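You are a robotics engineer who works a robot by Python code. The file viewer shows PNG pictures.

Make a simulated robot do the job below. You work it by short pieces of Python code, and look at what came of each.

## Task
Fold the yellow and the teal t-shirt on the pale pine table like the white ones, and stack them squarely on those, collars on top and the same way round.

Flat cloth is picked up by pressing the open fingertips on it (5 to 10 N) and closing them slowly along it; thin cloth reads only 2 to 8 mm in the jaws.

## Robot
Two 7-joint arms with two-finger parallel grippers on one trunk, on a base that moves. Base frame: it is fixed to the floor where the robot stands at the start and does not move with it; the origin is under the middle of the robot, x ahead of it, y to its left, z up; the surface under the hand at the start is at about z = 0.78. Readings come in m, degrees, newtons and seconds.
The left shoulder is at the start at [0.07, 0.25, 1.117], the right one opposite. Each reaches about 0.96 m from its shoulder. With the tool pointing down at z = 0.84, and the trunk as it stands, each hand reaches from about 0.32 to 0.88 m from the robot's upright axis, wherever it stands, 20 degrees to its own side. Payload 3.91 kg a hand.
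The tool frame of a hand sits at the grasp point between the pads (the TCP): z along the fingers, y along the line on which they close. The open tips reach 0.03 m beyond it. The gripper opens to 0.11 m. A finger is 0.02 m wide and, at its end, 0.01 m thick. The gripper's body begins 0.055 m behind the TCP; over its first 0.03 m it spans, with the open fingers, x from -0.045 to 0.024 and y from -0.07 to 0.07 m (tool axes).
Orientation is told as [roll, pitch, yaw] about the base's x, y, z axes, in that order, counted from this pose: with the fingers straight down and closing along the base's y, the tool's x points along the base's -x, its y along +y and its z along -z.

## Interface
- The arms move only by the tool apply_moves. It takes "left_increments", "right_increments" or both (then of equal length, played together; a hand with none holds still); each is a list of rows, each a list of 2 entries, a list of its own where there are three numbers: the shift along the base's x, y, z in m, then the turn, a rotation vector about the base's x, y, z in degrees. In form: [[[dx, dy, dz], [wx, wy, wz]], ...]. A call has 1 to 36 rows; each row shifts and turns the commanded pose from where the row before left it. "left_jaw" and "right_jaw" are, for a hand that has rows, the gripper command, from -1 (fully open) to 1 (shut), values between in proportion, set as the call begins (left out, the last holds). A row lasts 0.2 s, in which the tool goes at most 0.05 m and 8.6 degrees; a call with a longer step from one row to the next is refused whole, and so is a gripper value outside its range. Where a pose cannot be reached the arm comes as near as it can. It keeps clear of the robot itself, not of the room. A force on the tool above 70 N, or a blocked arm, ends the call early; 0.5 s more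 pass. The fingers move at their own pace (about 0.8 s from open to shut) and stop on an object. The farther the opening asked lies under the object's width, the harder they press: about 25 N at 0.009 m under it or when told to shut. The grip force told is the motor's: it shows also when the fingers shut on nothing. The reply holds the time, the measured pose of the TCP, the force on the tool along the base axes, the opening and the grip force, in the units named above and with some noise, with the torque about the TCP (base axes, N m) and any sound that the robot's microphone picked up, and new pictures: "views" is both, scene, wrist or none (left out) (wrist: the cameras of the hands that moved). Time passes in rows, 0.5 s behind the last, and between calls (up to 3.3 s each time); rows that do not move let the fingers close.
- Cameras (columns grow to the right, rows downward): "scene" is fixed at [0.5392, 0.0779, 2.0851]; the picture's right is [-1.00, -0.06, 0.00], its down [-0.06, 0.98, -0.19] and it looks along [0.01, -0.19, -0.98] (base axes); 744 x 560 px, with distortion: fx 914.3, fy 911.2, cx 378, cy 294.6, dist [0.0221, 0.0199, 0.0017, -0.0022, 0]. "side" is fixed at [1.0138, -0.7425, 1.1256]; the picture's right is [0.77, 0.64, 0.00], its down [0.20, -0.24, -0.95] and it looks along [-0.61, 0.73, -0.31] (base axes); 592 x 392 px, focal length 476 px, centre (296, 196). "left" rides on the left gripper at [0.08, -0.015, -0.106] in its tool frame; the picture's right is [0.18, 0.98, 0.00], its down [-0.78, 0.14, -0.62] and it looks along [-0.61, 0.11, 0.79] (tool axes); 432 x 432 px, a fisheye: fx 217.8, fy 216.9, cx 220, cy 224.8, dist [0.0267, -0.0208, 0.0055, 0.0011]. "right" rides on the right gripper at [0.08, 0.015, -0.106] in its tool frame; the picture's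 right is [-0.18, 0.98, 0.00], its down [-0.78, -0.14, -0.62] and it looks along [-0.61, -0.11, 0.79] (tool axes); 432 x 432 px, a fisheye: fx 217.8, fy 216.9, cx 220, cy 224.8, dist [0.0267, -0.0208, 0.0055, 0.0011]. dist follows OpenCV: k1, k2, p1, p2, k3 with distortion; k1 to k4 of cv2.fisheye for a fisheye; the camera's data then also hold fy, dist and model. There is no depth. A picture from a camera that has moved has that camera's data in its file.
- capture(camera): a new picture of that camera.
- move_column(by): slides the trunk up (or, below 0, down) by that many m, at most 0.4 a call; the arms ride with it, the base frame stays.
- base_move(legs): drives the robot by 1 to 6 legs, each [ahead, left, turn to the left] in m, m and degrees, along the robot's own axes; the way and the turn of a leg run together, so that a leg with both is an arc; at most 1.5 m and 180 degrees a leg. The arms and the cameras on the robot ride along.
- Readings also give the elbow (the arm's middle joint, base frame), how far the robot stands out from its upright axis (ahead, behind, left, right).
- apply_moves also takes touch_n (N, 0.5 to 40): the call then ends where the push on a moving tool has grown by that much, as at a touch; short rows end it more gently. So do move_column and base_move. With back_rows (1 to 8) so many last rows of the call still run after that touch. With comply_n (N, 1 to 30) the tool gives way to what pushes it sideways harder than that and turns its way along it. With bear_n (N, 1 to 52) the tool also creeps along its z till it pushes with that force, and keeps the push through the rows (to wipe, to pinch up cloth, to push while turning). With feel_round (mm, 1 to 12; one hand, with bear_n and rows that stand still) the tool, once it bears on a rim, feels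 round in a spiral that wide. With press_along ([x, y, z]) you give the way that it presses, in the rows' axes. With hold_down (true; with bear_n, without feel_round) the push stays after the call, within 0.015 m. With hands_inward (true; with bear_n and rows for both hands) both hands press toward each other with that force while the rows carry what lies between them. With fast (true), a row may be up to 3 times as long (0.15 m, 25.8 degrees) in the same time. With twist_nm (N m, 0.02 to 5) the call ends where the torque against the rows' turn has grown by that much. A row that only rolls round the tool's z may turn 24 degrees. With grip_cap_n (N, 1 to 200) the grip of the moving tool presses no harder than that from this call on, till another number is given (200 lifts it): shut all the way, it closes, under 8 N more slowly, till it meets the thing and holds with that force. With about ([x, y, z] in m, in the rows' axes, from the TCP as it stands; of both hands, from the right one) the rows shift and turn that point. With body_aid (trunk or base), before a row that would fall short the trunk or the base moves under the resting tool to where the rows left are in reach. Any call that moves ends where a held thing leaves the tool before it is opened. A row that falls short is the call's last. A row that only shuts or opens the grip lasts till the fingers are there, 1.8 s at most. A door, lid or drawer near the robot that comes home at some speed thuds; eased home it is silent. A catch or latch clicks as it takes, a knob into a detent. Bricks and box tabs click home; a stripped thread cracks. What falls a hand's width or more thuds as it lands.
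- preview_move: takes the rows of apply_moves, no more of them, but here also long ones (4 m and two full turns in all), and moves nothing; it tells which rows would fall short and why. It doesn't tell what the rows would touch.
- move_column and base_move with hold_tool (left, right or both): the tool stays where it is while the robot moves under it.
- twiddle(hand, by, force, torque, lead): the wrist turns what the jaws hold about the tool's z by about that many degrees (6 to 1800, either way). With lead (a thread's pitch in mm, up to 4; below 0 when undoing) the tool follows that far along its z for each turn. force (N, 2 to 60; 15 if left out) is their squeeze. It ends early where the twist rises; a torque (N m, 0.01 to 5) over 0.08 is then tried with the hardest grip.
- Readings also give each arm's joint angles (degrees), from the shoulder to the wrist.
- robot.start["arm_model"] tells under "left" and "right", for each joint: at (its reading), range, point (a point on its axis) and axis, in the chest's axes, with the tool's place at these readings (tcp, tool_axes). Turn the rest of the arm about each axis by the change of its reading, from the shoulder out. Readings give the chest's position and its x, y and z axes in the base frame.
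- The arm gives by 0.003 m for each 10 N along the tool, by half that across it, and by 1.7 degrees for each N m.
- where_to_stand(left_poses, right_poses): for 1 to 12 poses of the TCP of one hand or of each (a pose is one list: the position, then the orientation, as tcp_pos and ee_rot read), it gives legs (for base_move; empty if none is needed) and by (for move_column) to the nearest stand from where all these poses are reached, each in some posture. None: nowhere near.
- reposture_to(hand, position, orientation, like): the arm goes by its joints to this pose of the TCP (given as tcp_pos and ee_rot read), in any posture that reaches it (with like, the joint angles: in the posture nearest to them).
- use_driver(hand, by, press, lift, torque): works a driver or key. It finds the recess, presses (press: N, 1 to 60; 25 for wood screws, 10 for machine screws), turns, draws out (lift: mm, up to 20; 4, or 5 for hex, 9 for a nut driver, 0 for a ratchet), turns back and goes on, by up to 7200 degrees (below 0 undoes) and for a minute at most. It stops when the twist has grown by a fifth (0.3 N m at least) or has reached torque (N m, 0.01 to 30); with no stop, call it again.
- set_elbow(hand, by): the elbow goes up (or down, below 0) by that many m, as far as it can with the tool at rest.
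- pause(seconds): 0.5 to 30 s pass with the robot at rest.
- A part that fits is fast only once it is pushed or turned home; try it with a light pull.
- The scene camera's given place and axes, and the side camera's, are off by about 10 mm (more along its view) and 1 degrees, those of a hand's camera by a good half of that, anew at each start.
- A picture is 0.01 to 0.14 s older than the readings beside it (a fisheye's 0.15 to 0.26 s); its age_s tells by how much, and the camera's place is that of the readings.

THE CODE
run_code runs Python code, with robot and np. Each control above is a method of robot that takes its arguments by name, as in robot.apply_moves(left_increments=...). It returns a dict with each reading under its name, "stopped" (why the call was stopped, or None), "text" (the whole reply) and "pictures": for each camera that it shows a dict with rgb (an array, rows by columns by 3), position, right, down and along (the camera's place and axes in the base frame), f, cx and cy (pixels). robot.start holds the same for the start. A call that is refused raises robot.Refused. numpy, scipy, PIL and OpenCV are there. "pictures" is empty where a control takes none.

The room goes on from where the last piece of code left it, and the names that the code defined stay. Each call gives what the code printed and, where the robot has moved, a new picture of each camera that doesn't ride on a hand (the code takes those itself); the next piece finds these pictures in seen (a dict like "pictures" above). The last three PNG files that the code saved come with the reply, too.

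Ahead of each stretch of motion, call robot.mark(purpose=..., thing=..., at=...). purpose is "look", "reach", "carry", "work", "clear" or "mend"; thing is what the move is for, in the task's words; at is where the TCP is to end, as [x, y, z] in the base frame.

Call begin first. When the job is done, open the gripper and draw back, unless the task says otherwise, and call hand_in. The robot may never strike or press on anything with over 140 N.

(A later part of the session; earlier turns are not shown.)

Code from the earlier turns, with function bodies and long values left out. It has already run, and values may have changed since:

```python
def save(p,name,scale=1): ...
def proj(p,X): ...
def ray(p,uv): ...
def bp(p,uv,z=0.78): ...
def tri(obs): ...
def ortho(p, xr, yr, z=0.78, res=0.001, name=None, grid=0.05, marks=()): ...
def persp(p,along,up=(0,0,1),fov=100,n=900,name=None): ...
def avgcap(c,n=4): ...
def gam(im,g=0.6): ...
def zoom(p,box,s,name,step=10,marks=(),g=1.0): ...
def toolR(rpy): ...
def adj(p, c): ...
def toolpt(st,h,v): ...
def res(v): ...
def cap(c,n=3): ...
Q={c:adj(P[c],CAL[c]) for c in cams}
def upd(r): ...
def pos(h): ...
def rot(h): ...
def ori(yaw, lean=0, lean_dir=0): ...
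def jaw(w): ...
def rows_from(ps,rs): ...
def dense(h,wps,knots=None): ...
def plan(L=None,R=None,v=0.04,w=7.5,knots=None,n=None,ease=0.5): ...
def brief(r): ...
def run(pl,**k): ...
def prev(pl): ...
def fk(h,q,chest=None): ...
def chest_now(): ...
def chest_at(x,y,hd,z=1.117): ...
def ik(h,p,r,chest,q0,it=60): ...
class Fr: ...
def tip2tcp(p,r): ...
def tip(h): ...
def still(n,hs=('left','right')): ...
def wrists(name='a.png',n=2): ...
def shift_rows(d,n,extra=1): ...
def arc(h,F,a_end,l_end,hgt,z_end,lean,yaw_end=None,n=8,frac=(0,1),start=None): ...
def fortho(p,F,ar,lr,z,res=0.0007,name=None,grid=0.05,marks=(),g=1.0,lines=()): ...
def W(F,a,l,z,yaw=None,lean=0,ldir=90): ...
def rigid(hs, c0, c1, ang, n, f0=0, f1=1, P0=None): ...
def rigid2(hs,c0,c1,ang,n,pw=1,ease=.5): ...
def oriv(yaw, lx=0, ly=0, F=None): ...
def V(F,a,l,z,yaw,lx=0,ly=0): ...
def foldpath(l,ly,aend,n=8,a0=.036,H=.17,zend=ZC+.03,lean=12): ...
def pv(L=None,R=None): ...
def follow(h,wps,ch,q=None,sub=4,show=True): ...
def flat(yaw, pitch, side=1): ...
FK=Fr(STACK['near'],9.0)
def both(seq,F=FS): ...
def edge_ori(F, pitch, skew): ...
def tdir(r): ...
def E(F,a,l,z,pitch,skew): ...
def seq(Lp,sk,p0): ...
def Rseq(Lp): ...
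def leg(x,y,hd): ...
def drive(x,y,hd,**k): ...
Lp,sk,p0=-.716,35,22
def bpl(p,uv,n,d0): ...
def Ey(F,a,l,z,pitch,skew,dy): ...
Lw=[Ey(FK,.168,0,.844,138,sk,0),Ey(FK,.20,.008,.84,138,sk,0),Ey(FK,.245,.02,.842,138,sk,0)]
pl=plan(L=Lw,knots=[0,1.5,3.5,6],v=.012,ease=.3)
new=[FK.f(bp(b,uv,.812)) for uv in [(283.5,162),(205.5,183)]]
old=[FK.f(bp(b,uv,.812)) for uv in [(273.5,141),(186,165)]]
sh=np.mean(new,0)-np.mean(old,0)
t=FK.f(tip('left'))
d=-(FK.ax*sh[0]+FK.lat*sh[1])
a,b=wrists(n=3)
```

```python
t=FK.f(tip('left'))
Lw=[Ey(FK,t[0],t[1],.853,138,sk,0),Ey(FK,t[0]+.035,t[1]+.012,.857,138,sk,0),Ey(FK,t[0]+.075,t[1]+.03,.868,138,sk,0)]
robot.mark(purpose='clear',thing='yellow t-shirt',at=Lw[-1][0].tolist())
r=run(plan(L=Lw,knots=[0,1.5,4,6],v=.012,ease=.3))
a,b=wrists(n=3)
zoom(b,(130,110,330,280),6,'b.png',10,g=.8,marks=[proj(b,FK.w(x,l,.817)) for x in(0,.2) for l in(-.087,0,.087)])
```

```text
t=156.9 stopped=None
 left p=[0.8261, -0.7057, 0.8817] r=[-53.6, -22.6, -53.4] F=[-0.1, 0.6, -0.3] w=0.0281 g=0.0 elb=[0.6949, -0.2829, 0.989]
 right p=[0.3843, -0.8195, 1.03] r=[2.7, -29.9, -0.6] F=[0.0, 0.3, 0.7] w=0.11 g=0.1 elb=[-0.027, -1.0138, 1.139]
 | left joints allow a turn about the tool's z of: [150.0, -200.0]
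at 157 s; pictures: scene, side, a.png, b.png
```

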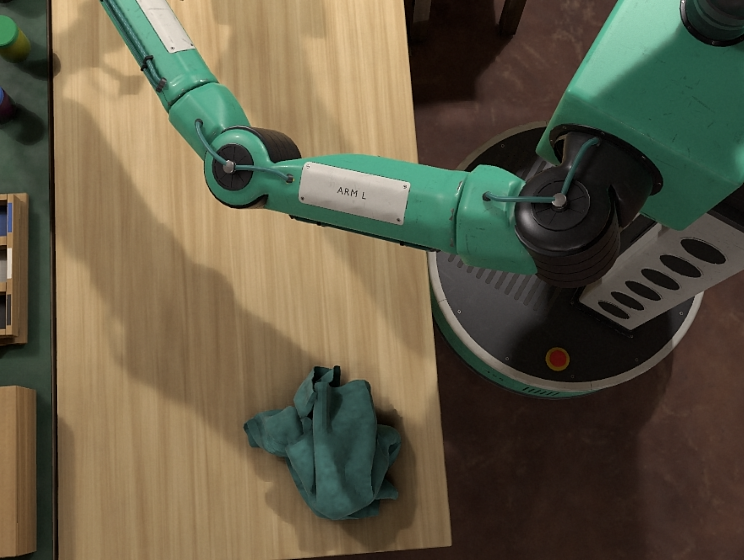

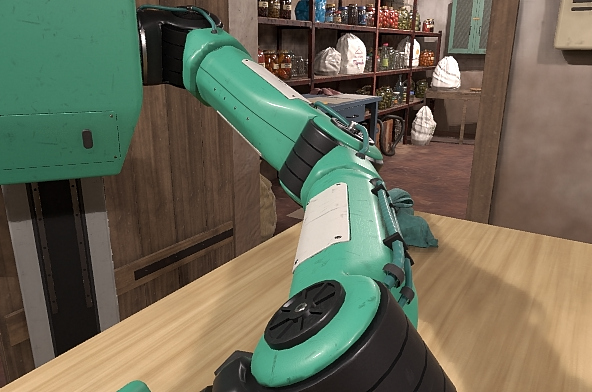

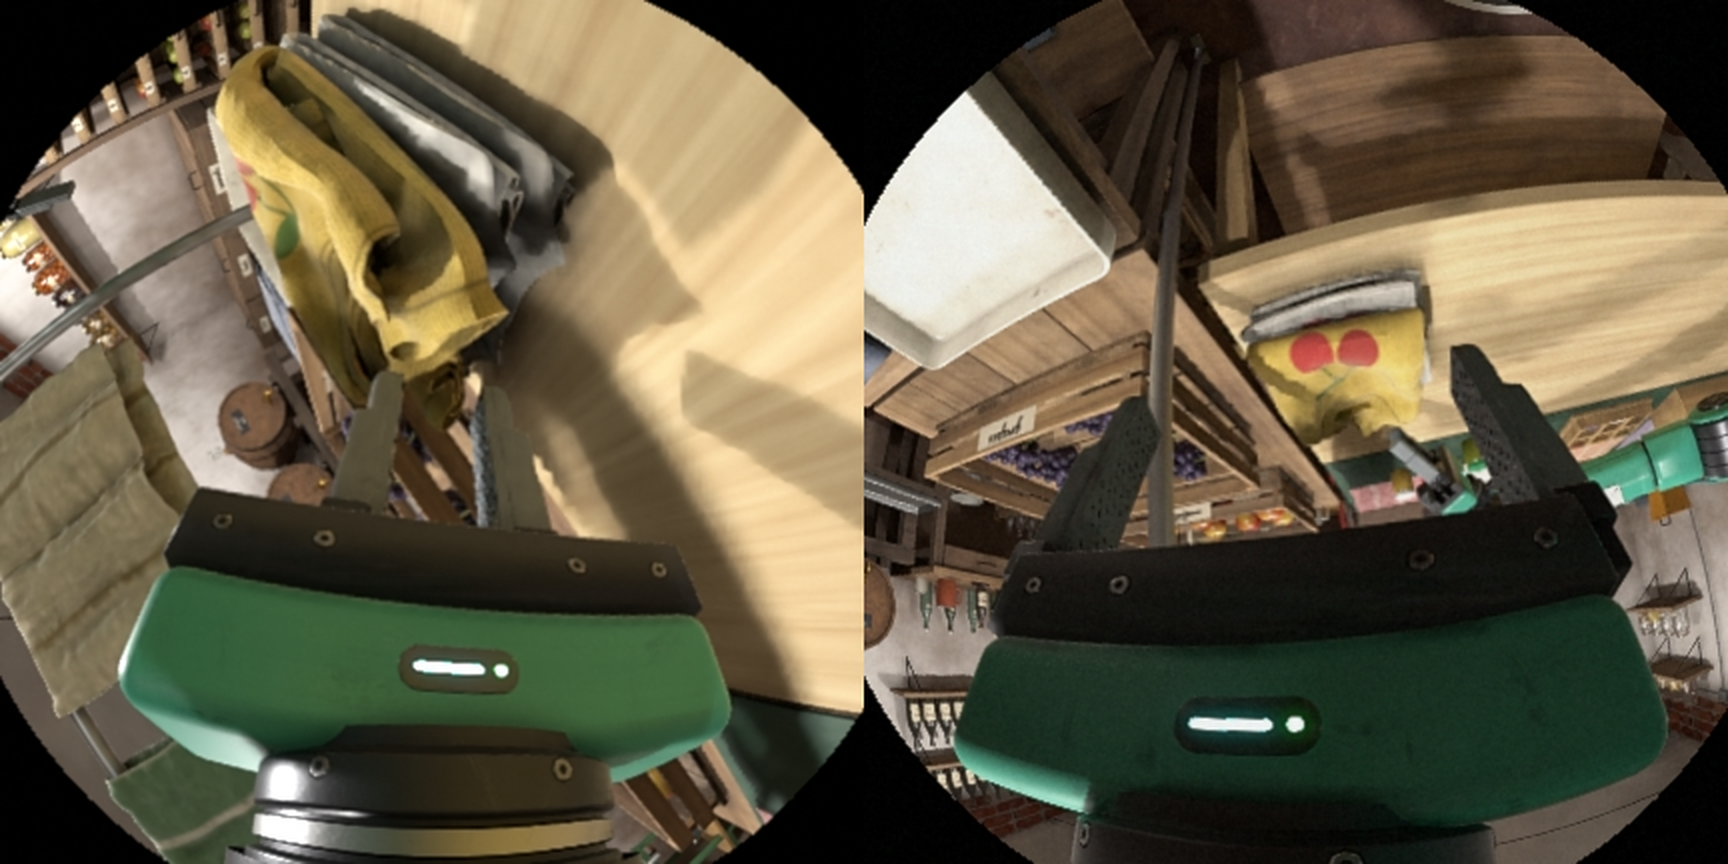

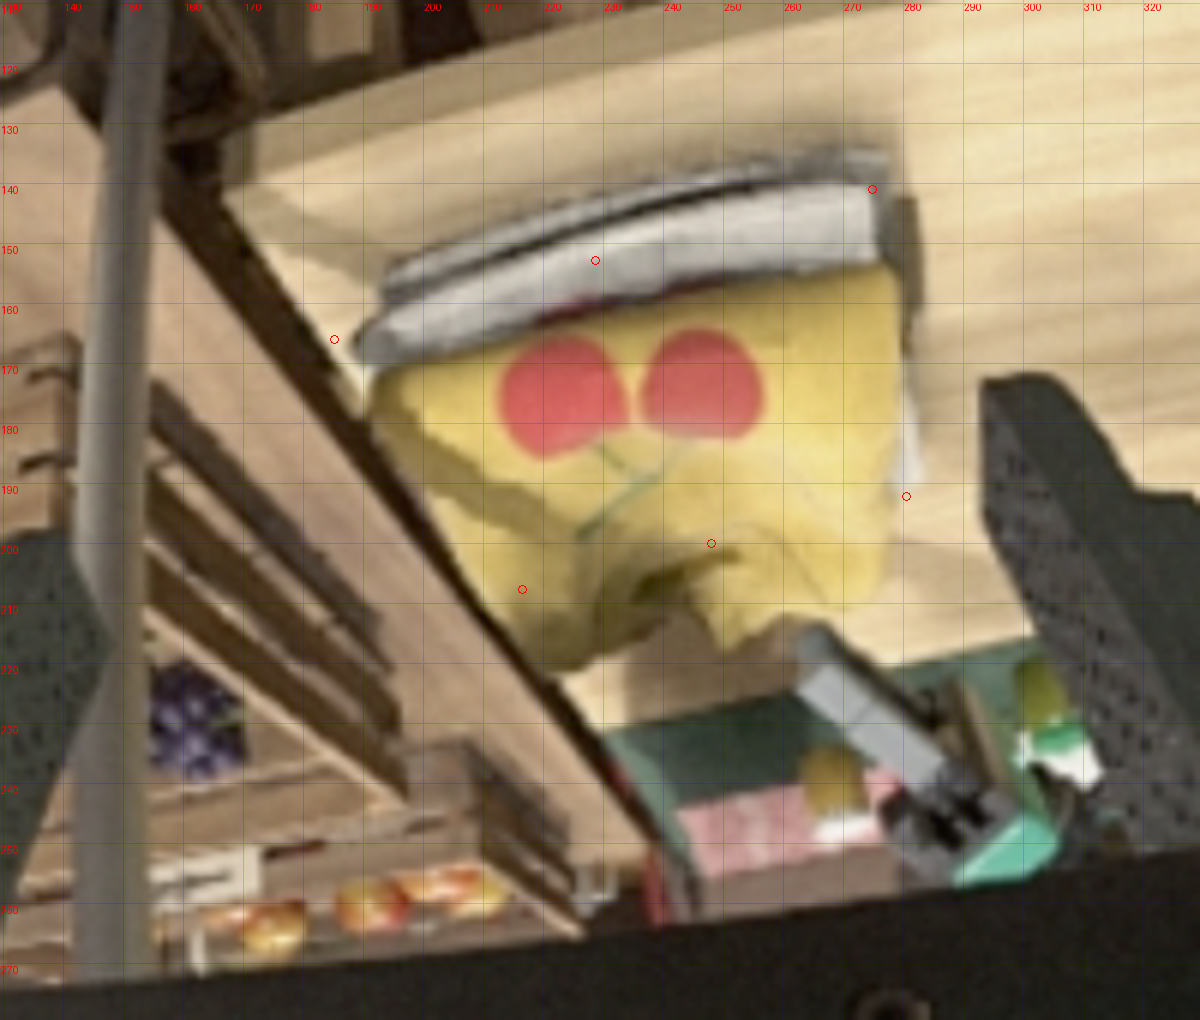

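```python
Lw=[Ey(FK,.245,.05,.93,125,25,0),Ey(FK,.17,.03,.99,103,10,0),Ey(FK,.11,.005,1.0,90,0,0)]
pl=plan(L=Lw,v=.035,ease=.6);prev(pl)
robot.mark(purpose='look',thing='yellow t-shirt',at=Lw[-1][0].tolist())
r=run(pl,left_jaw=-1)
a,b=wrists(n=4)
fortho(a,FK,(-.06,.3),(-.16,.16),.85,res=.0004,name='b.png',grid=.02,lines=[[(0,-.087),(0,.087),(.215,.087),(.215,-.087),(0,-.087)]])
```

```text
11 rows: every row is in reach
t=159.7 stopped=None
 left p=[0.6826, -0.7773, 1.0306] r=[-0.4, 0.2, -80.9] F=[0.1, -0.2, 0.1] w=0.11 g=0.1 elb=[0.659, -0.4069, 1.1723]
 right p=[0.3843, -0.8194, 1.03] r=[2.7, -29.9, -0.6] F=[-0.1, 0.6, 0.7] w=0.11 g=0.0 elb=[-0.0251, -1.015, 1.1391]
 | left joints allow a turn about the tool's z of: [180.0, -160.0]
at 160 s; pictures: scene, side, a.png, b.png
```

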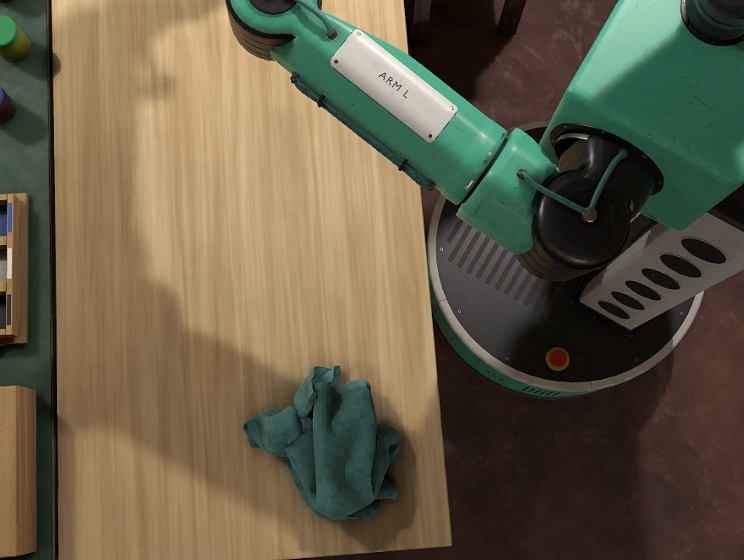

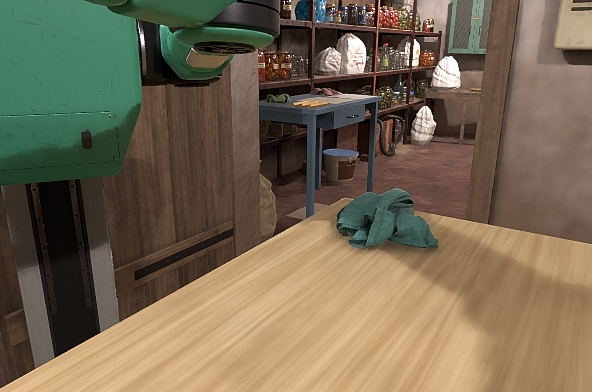

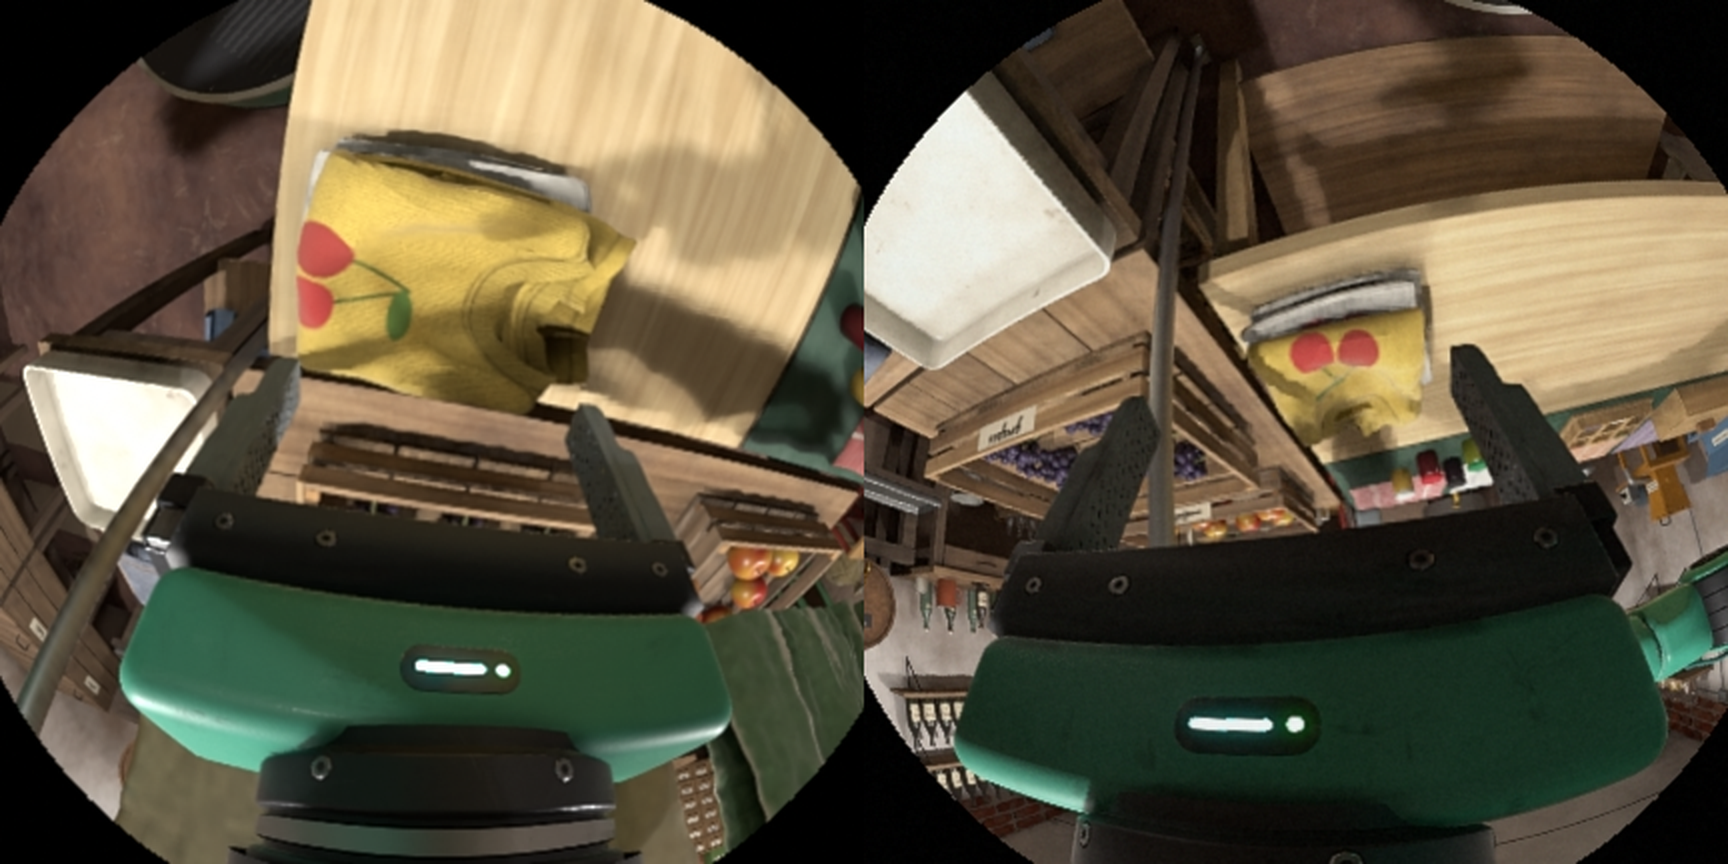

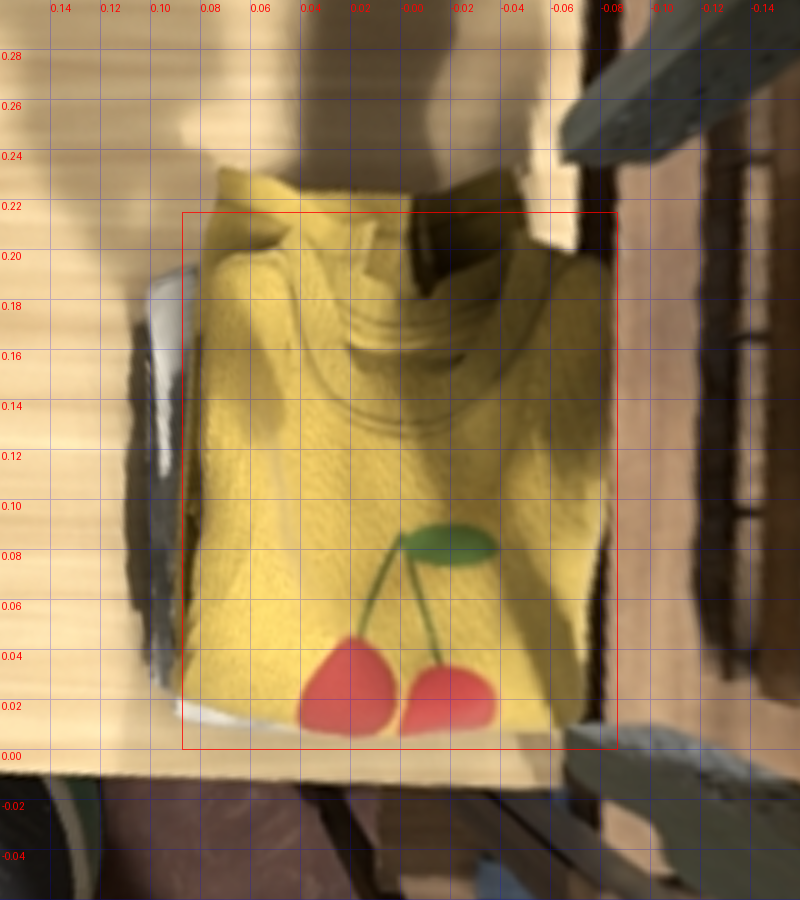

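```python
zoom(a,(130,50,330,220),6,'a.png',10,g=.8)
zoom(b,(170,125,300,235),9,'b.png',10,g=.8)
for n,u1,u2 in [('stem join',(204,145),(231,192)),('collarL tip',(294,131),(250,217)),('cherryL top',(176.5,130),(243,183)),('leaf tip',(198,170),(225,200))]:
    X,e=tri([(a,u1),(b,u2)]);print(n,FK.f(X).round(3),X[2].round(3),np.round(e,1))
```

```text
stem join [ 0.086 -0.012] 0.845 [7.4 5. ]
collarL tip [0.2   0.022] 0.863 [18.8 10.4]
cherryL top [0.047 0.014] 0.858 [3.1 2.2]
leaf tip [ 0.084 -0.035] 0.864 [1.6 1.1]
at 160 s; pictures: a.png, b.png
```

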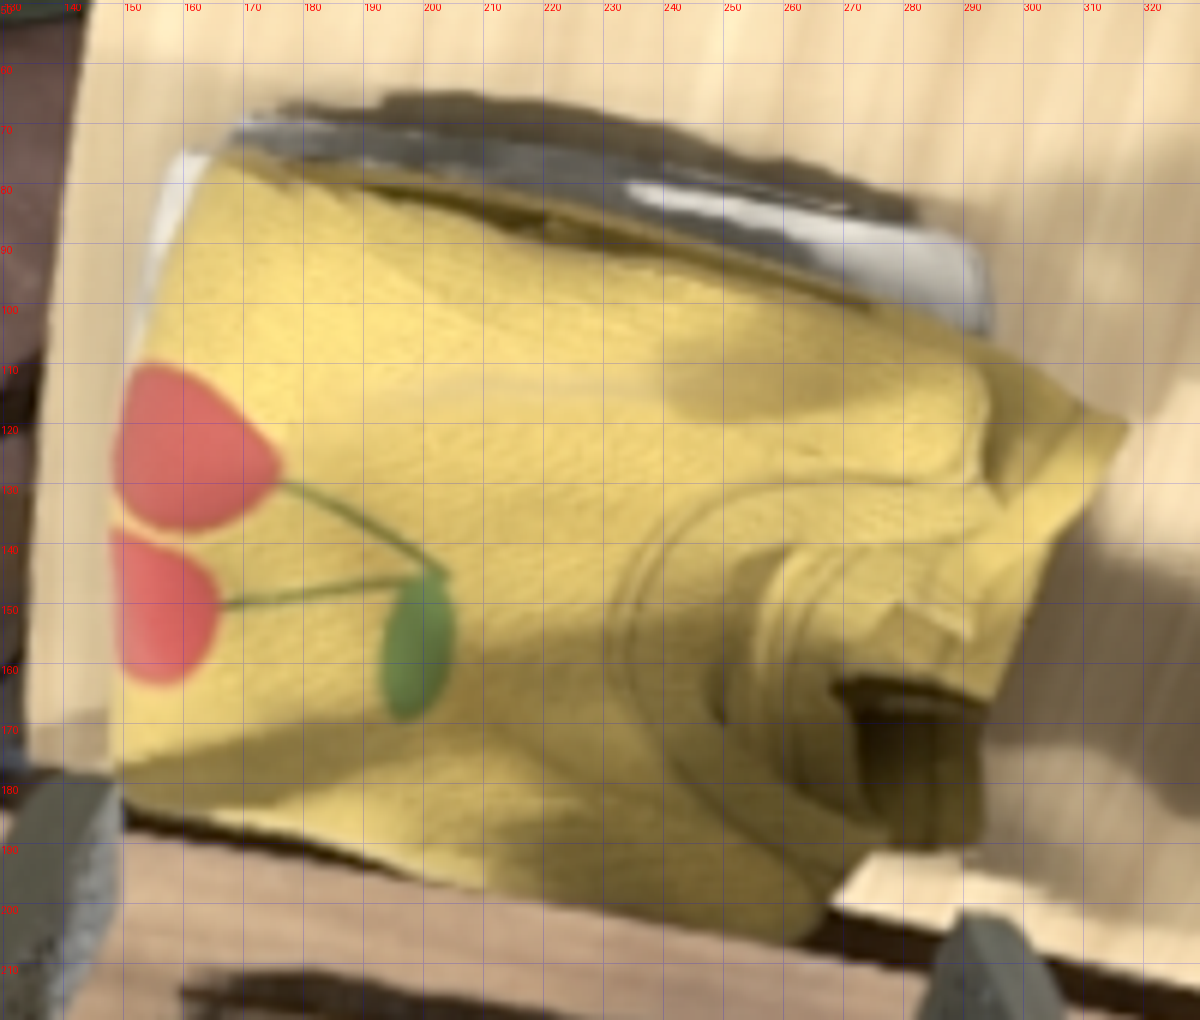

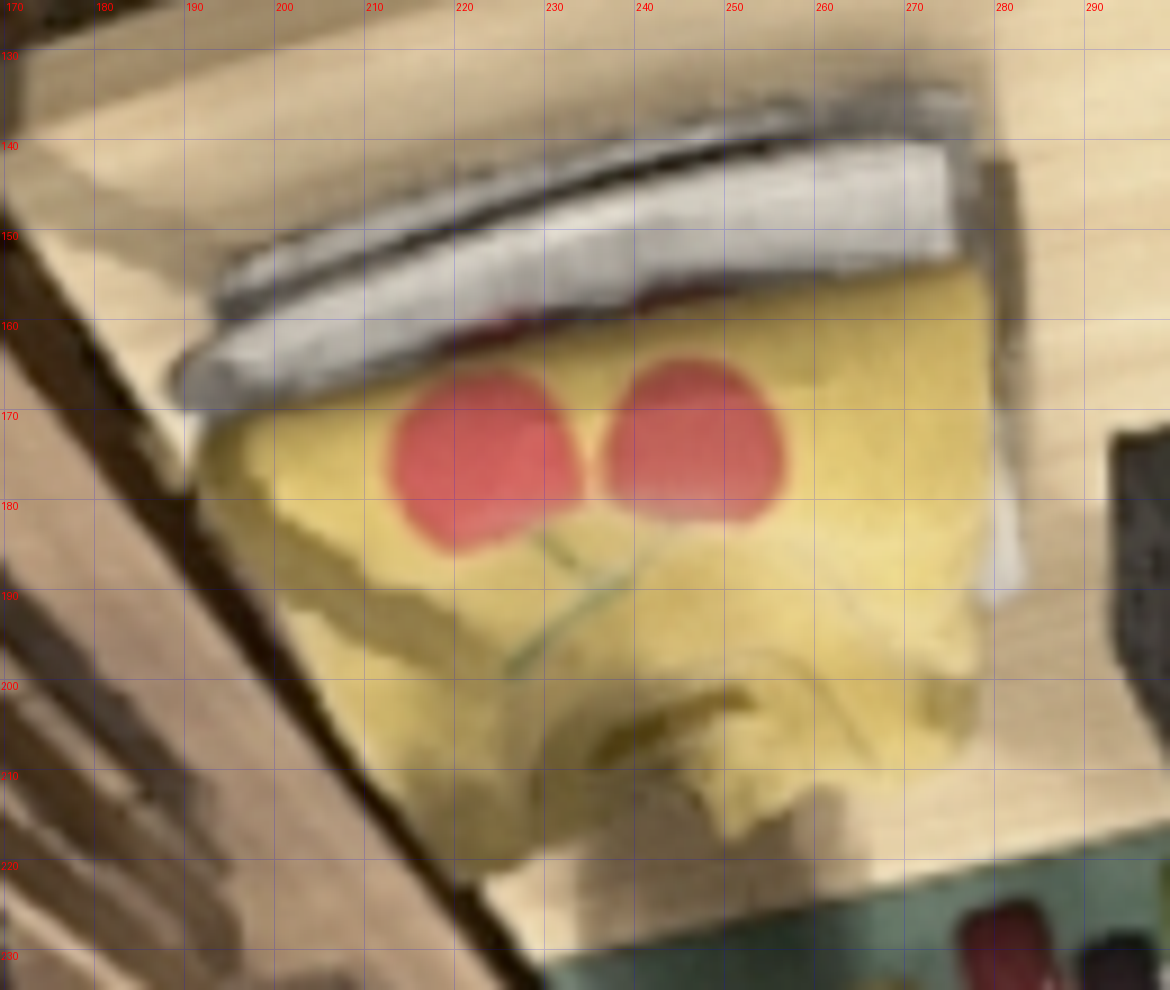

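```python
Lw=[W(FK,.15,0,.95,yaw=-35),W(FK,.178,0,.90,yaw=5),W(FK,.18,0,.846,yaw=9)]
pl=plan(L=Lw,v=.03,w=8.3,ease=.4);prev(pl)
robot.mark(purpose='work',thing='yellow t-shirt',at=Lw[-1][0].tolist())
r=run(pl,left_jaw=jaw(.066))
r=run(still(6,['left']),bear_n=2.5)
a,b=wrists(n=3)
```

```text
15 rows: every row is in reach
t=163.3 stopped=None
 left p=[0.7522, -0.7711, 0.8758] r=[0.2, -0.1, 8.9] F=[-0.3, 0.2, 1.2] w=0.0663 g=0.0 elb=[0.6622, -0.409, 1.095]
 right p=[0.3839, -0.8187, 1.0308] r=[2.7, -30.0, -0.6] F=[0.1, 0.5, 0.8] w=0.11 g=0.0 elb=[-0.0259, -1.014, 1.1411]
 | left joints allow a turn about the tool's z of: [260.0, -80.0]
t=165.0 stopped=None
 left p=[0.7522, -0.7716, 0.8714] r=[0.2, 0.1, 8.9] F=[0.0, 0.0, 0.9] w=0.0663 g=0.1 elb=[0.661, -0.4099, 1.092]
 right p=[0.3842, -0.8188, 1.0306] r=[2.7, -29.9, -0.6] F=[0.1, 0.5, 0.8] w=0.11 g=0.0 elb=[-0.0259, -1.014, 1.1411]
 | left joints allow a turn about the tool's z of: [260.0, -80.0]
at 167 s; pictures: scene, side, a.png
```

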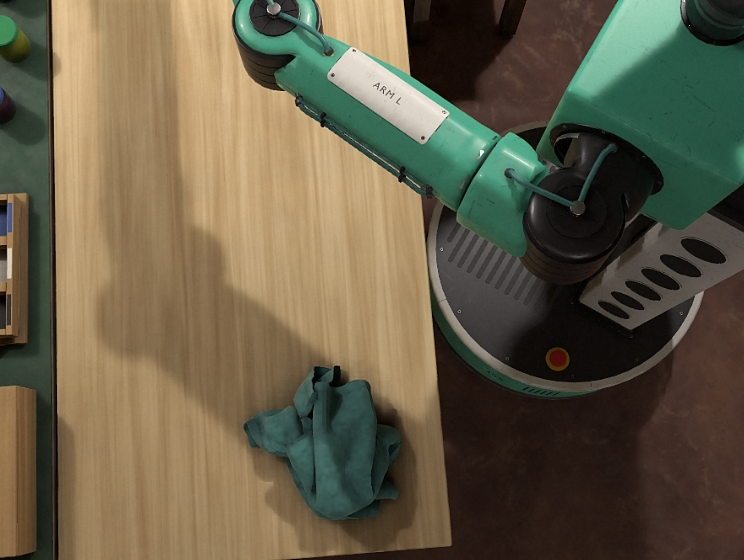

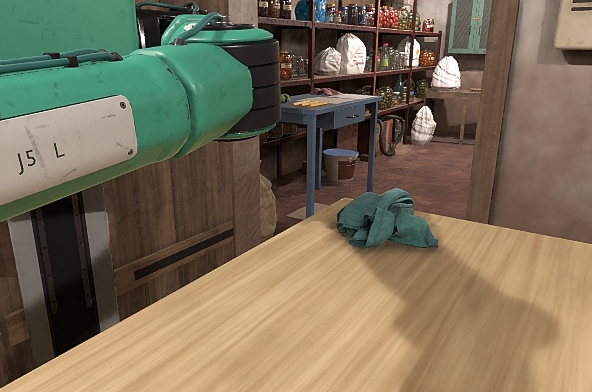

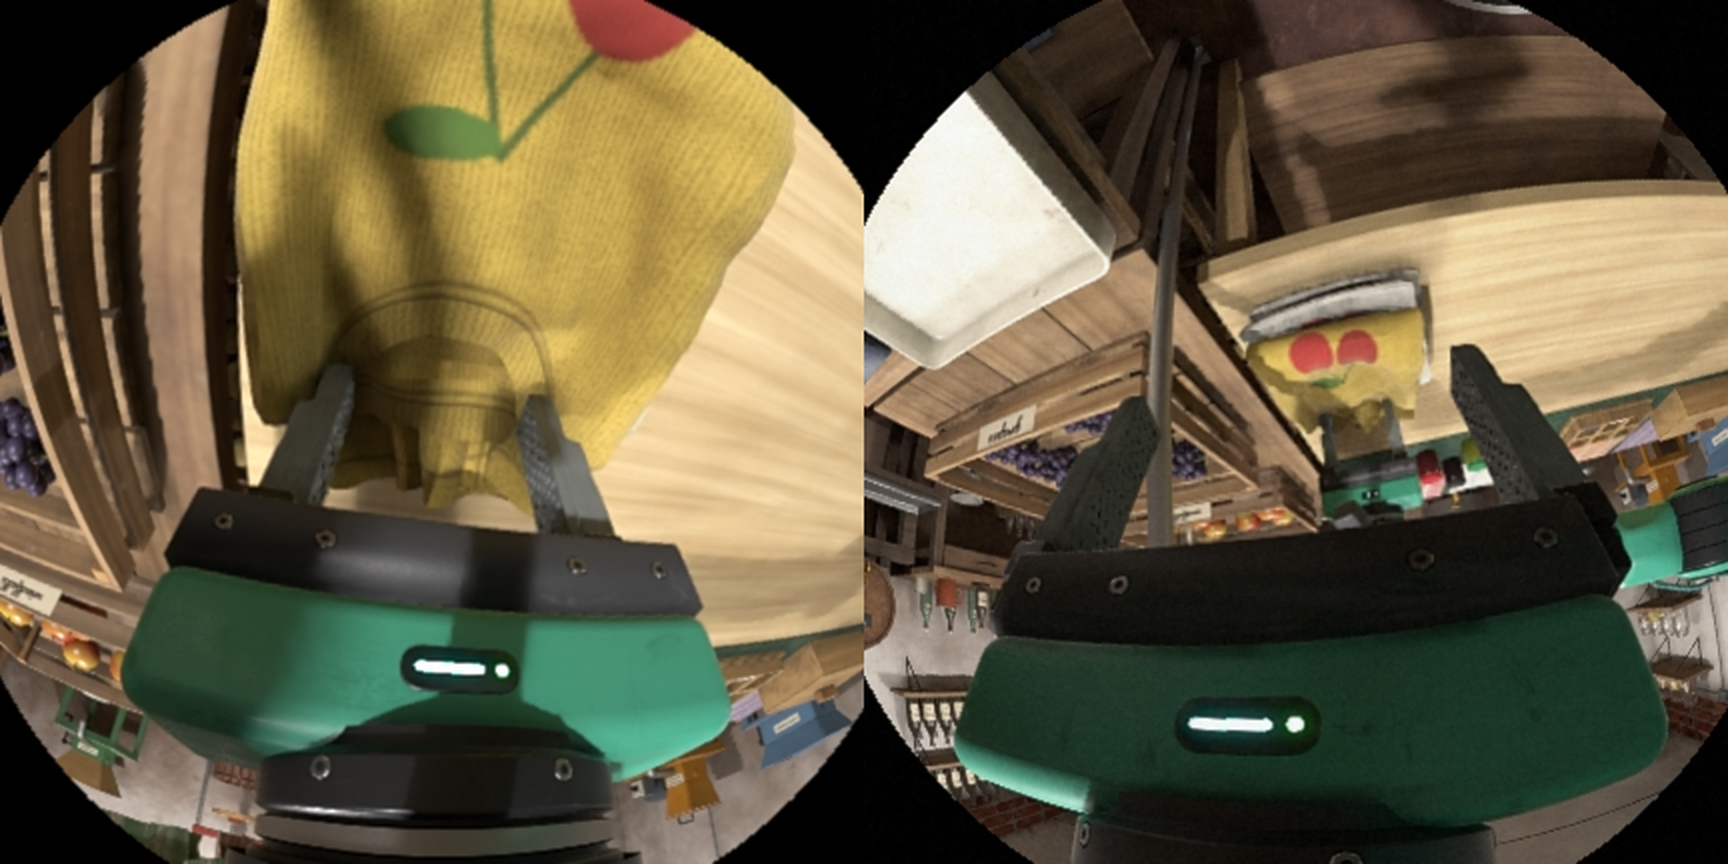

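```python
d=np.r_[FK.ax*.012+FK.lat*.004,0]
r=run({'left_increments':shift_rows(d,3,1)},left_jaw=jaw(.094))
a1=cap('left')
Lw=[W(FK,.192,.004,.89,yaw=9),W(FK,.19,.01,1.0,yaw=9)]
robot.mark(purpose='clear',thing='yellow t-shirt',at=Lw[-1][0].tolist())
r=run(plan(L=Lw,v=.035,ease=.8))
a,b=wrists(n=4)
fortho(a,FK,(-.06,.3),(-.16,.16),.85,res=.0004,name='b.png',grid=.02,lines=[[(0,-.087),(0,.087),(.215,.087),(.215,-.087),(0,-.087)]])
zoom(b,(170,125,300,235),9,'c.png',10,g=.8)
```

```text
t=168.4 stopped=None
 left p=[0.7639, -0.7657, 0.8715] r=[0.3, 0.1, 8.9] F=[-0.5, 0.1, 0.8] w=0.0944 g=0.1 elb=[0.663, -0.4069, 1.0919]
 right p=[0.3842, -0.8188, 1.0306] r=[2.7, -29.9, -0.6] F=[0.1, 0.4, 0.8] w=0.11 g=0.0 elb=[-0.0259, -1.014, 1.1411]
 | left joints allow a turn about the tool's z of: [250.0, -80.0]
t=170.6 stopped=None
 left p=[0.7603, -0.7599, 1.03] r=[-0.2, 0.1, 8.7] F=[-0.5, 0.3, 0.0] w=0.0944 g=0.1 elb=[0.664, -0.4002, 1.1742]
 right p=[0.3842, -0.8188, 1.0306] r=[2.8, -29.9, -0.6] F=[0.2, 0.0, 0.3] w=0.11 g=0.1 elb=[-0.0259, -1.014, 1.1411]
 | left joints allow a turn about the tool's z of: [250.0, -80.0]
at 171 s; pictures: scene, side, a.png, b.png, c.png
```

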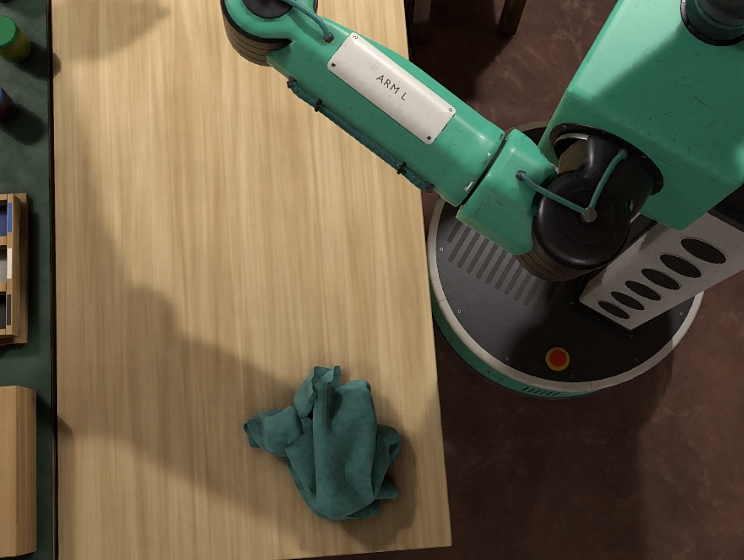

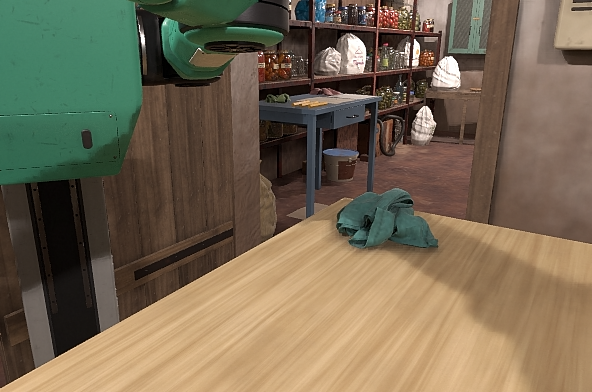

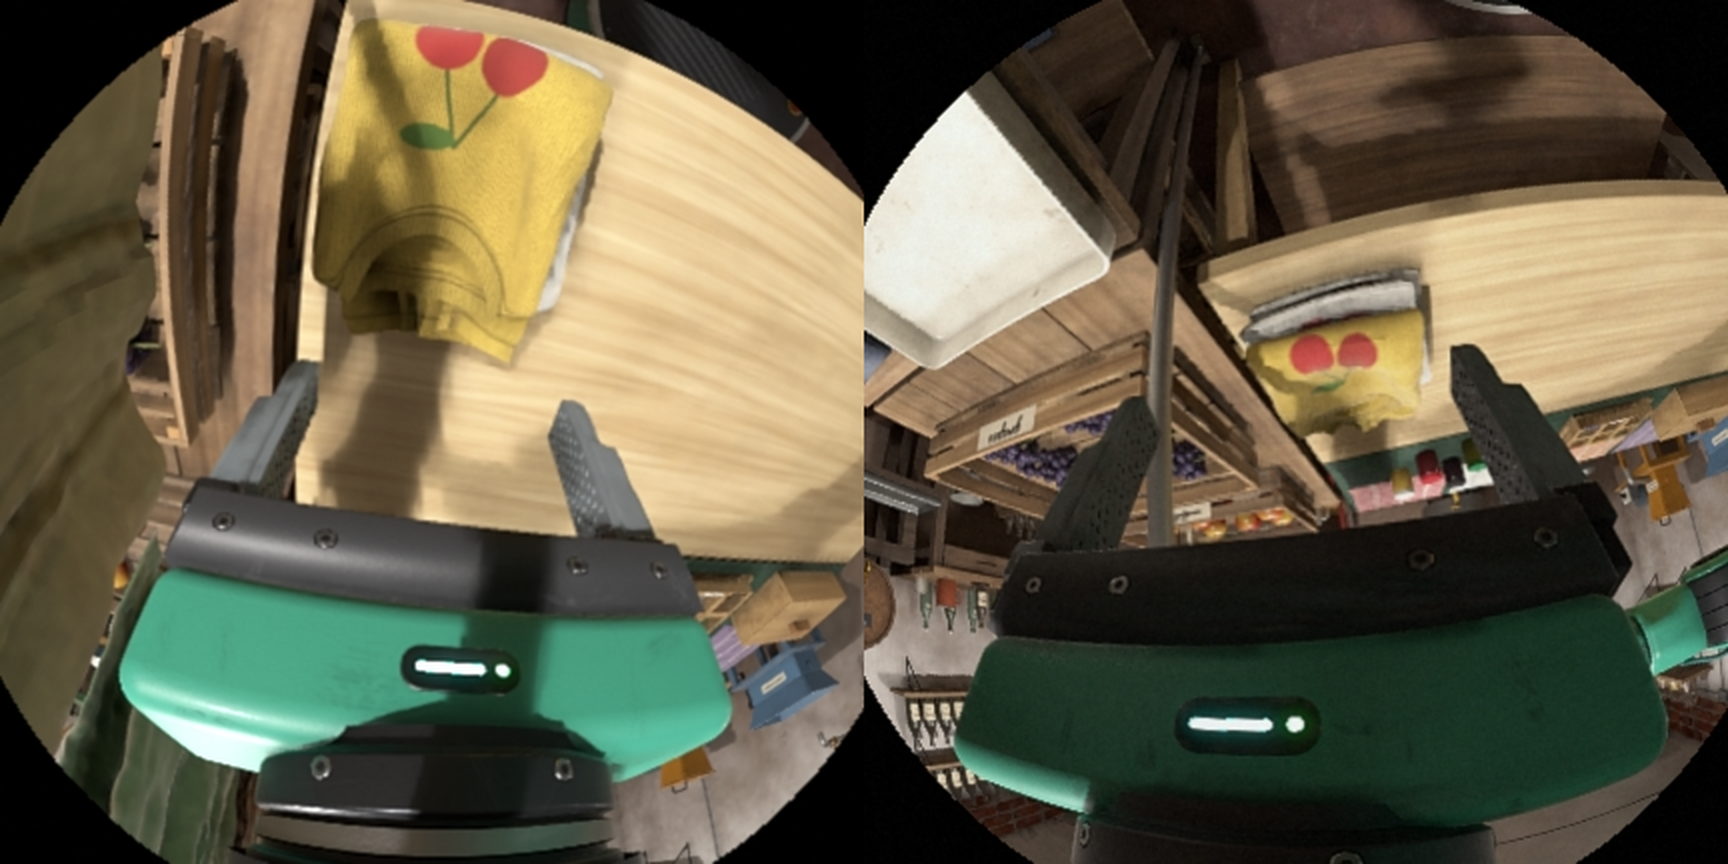

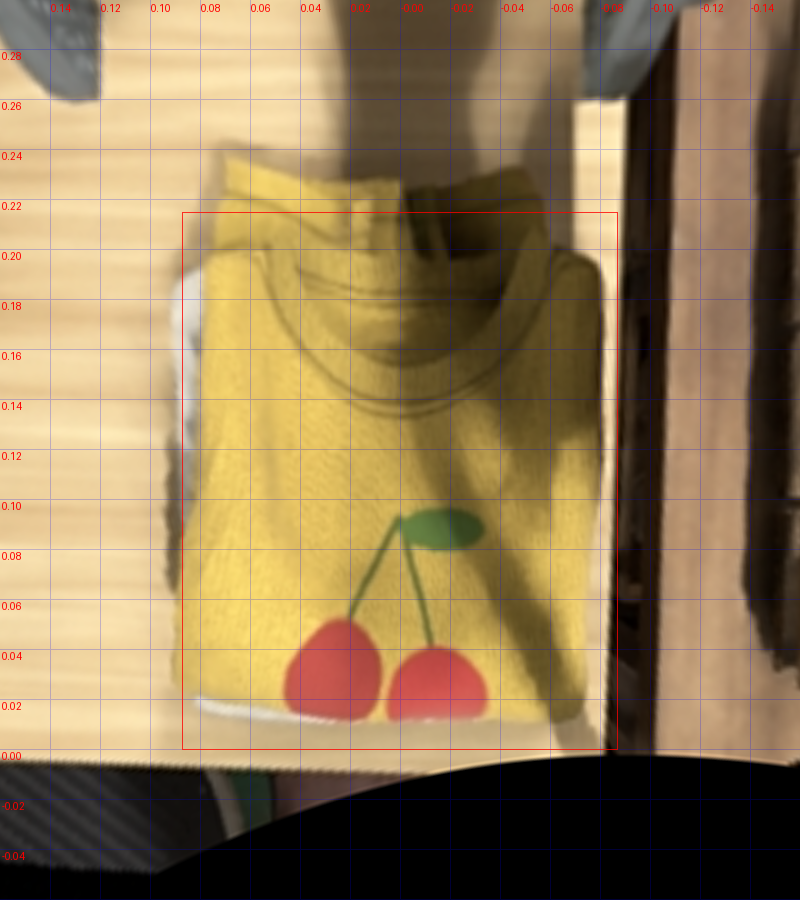

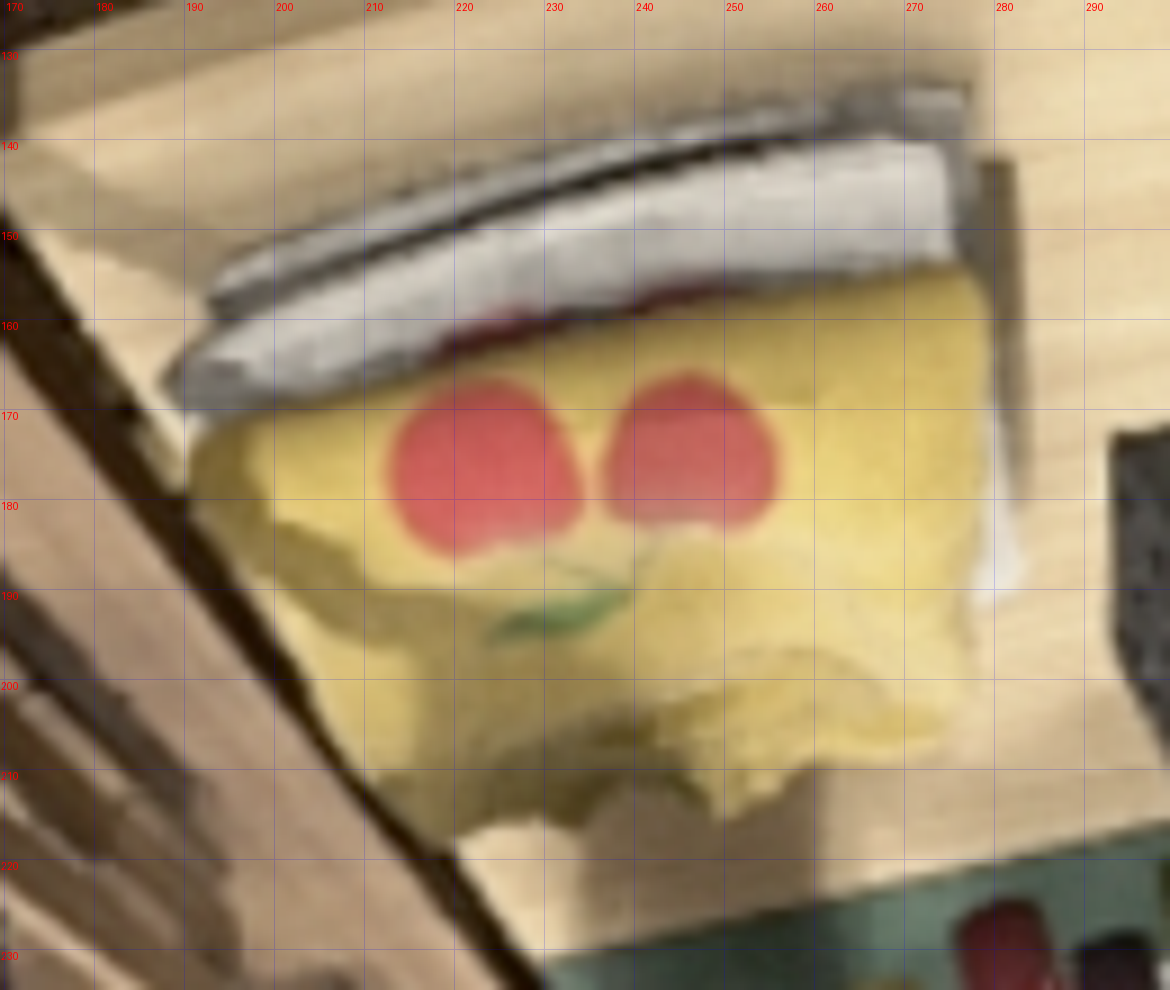

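```python
YL=a
s=cap('scene',8);sd=cap('side',8)
def enh(p,box,sc,name,lo=None,hi=None,step=0,marks=()):
    q=dict(p);x0,y0,x1,y1=box;A=np.asarray(p['rgb']).astype(float);c=A[y0:y1,x0:x1]
    m=(c[...,1]>c[...,0]+8)
    g=c[...,1][m] if m.sum()>50 else c[...,1].ravel()
    lo=np.percentile(g,1)*.8 if lo is None else lo;hi=np.percentile(g,99.5)*1.1 if hi is None else hi
    q['rgb']=(np.clip((A-lo)/(hi-lo),0,1)*255).astype(np.uint8);zoom(q,box,sc,name,step,marks)
enh(s,(235,355,415,530),6,'a.png')
enh(sd,(325,178,450,258),10,'b.png')
enh(Q['left'],(170,35,305,160),8,'c.png')
```

```text
at 171 s; pictures: a.png, b.png, c.png
```

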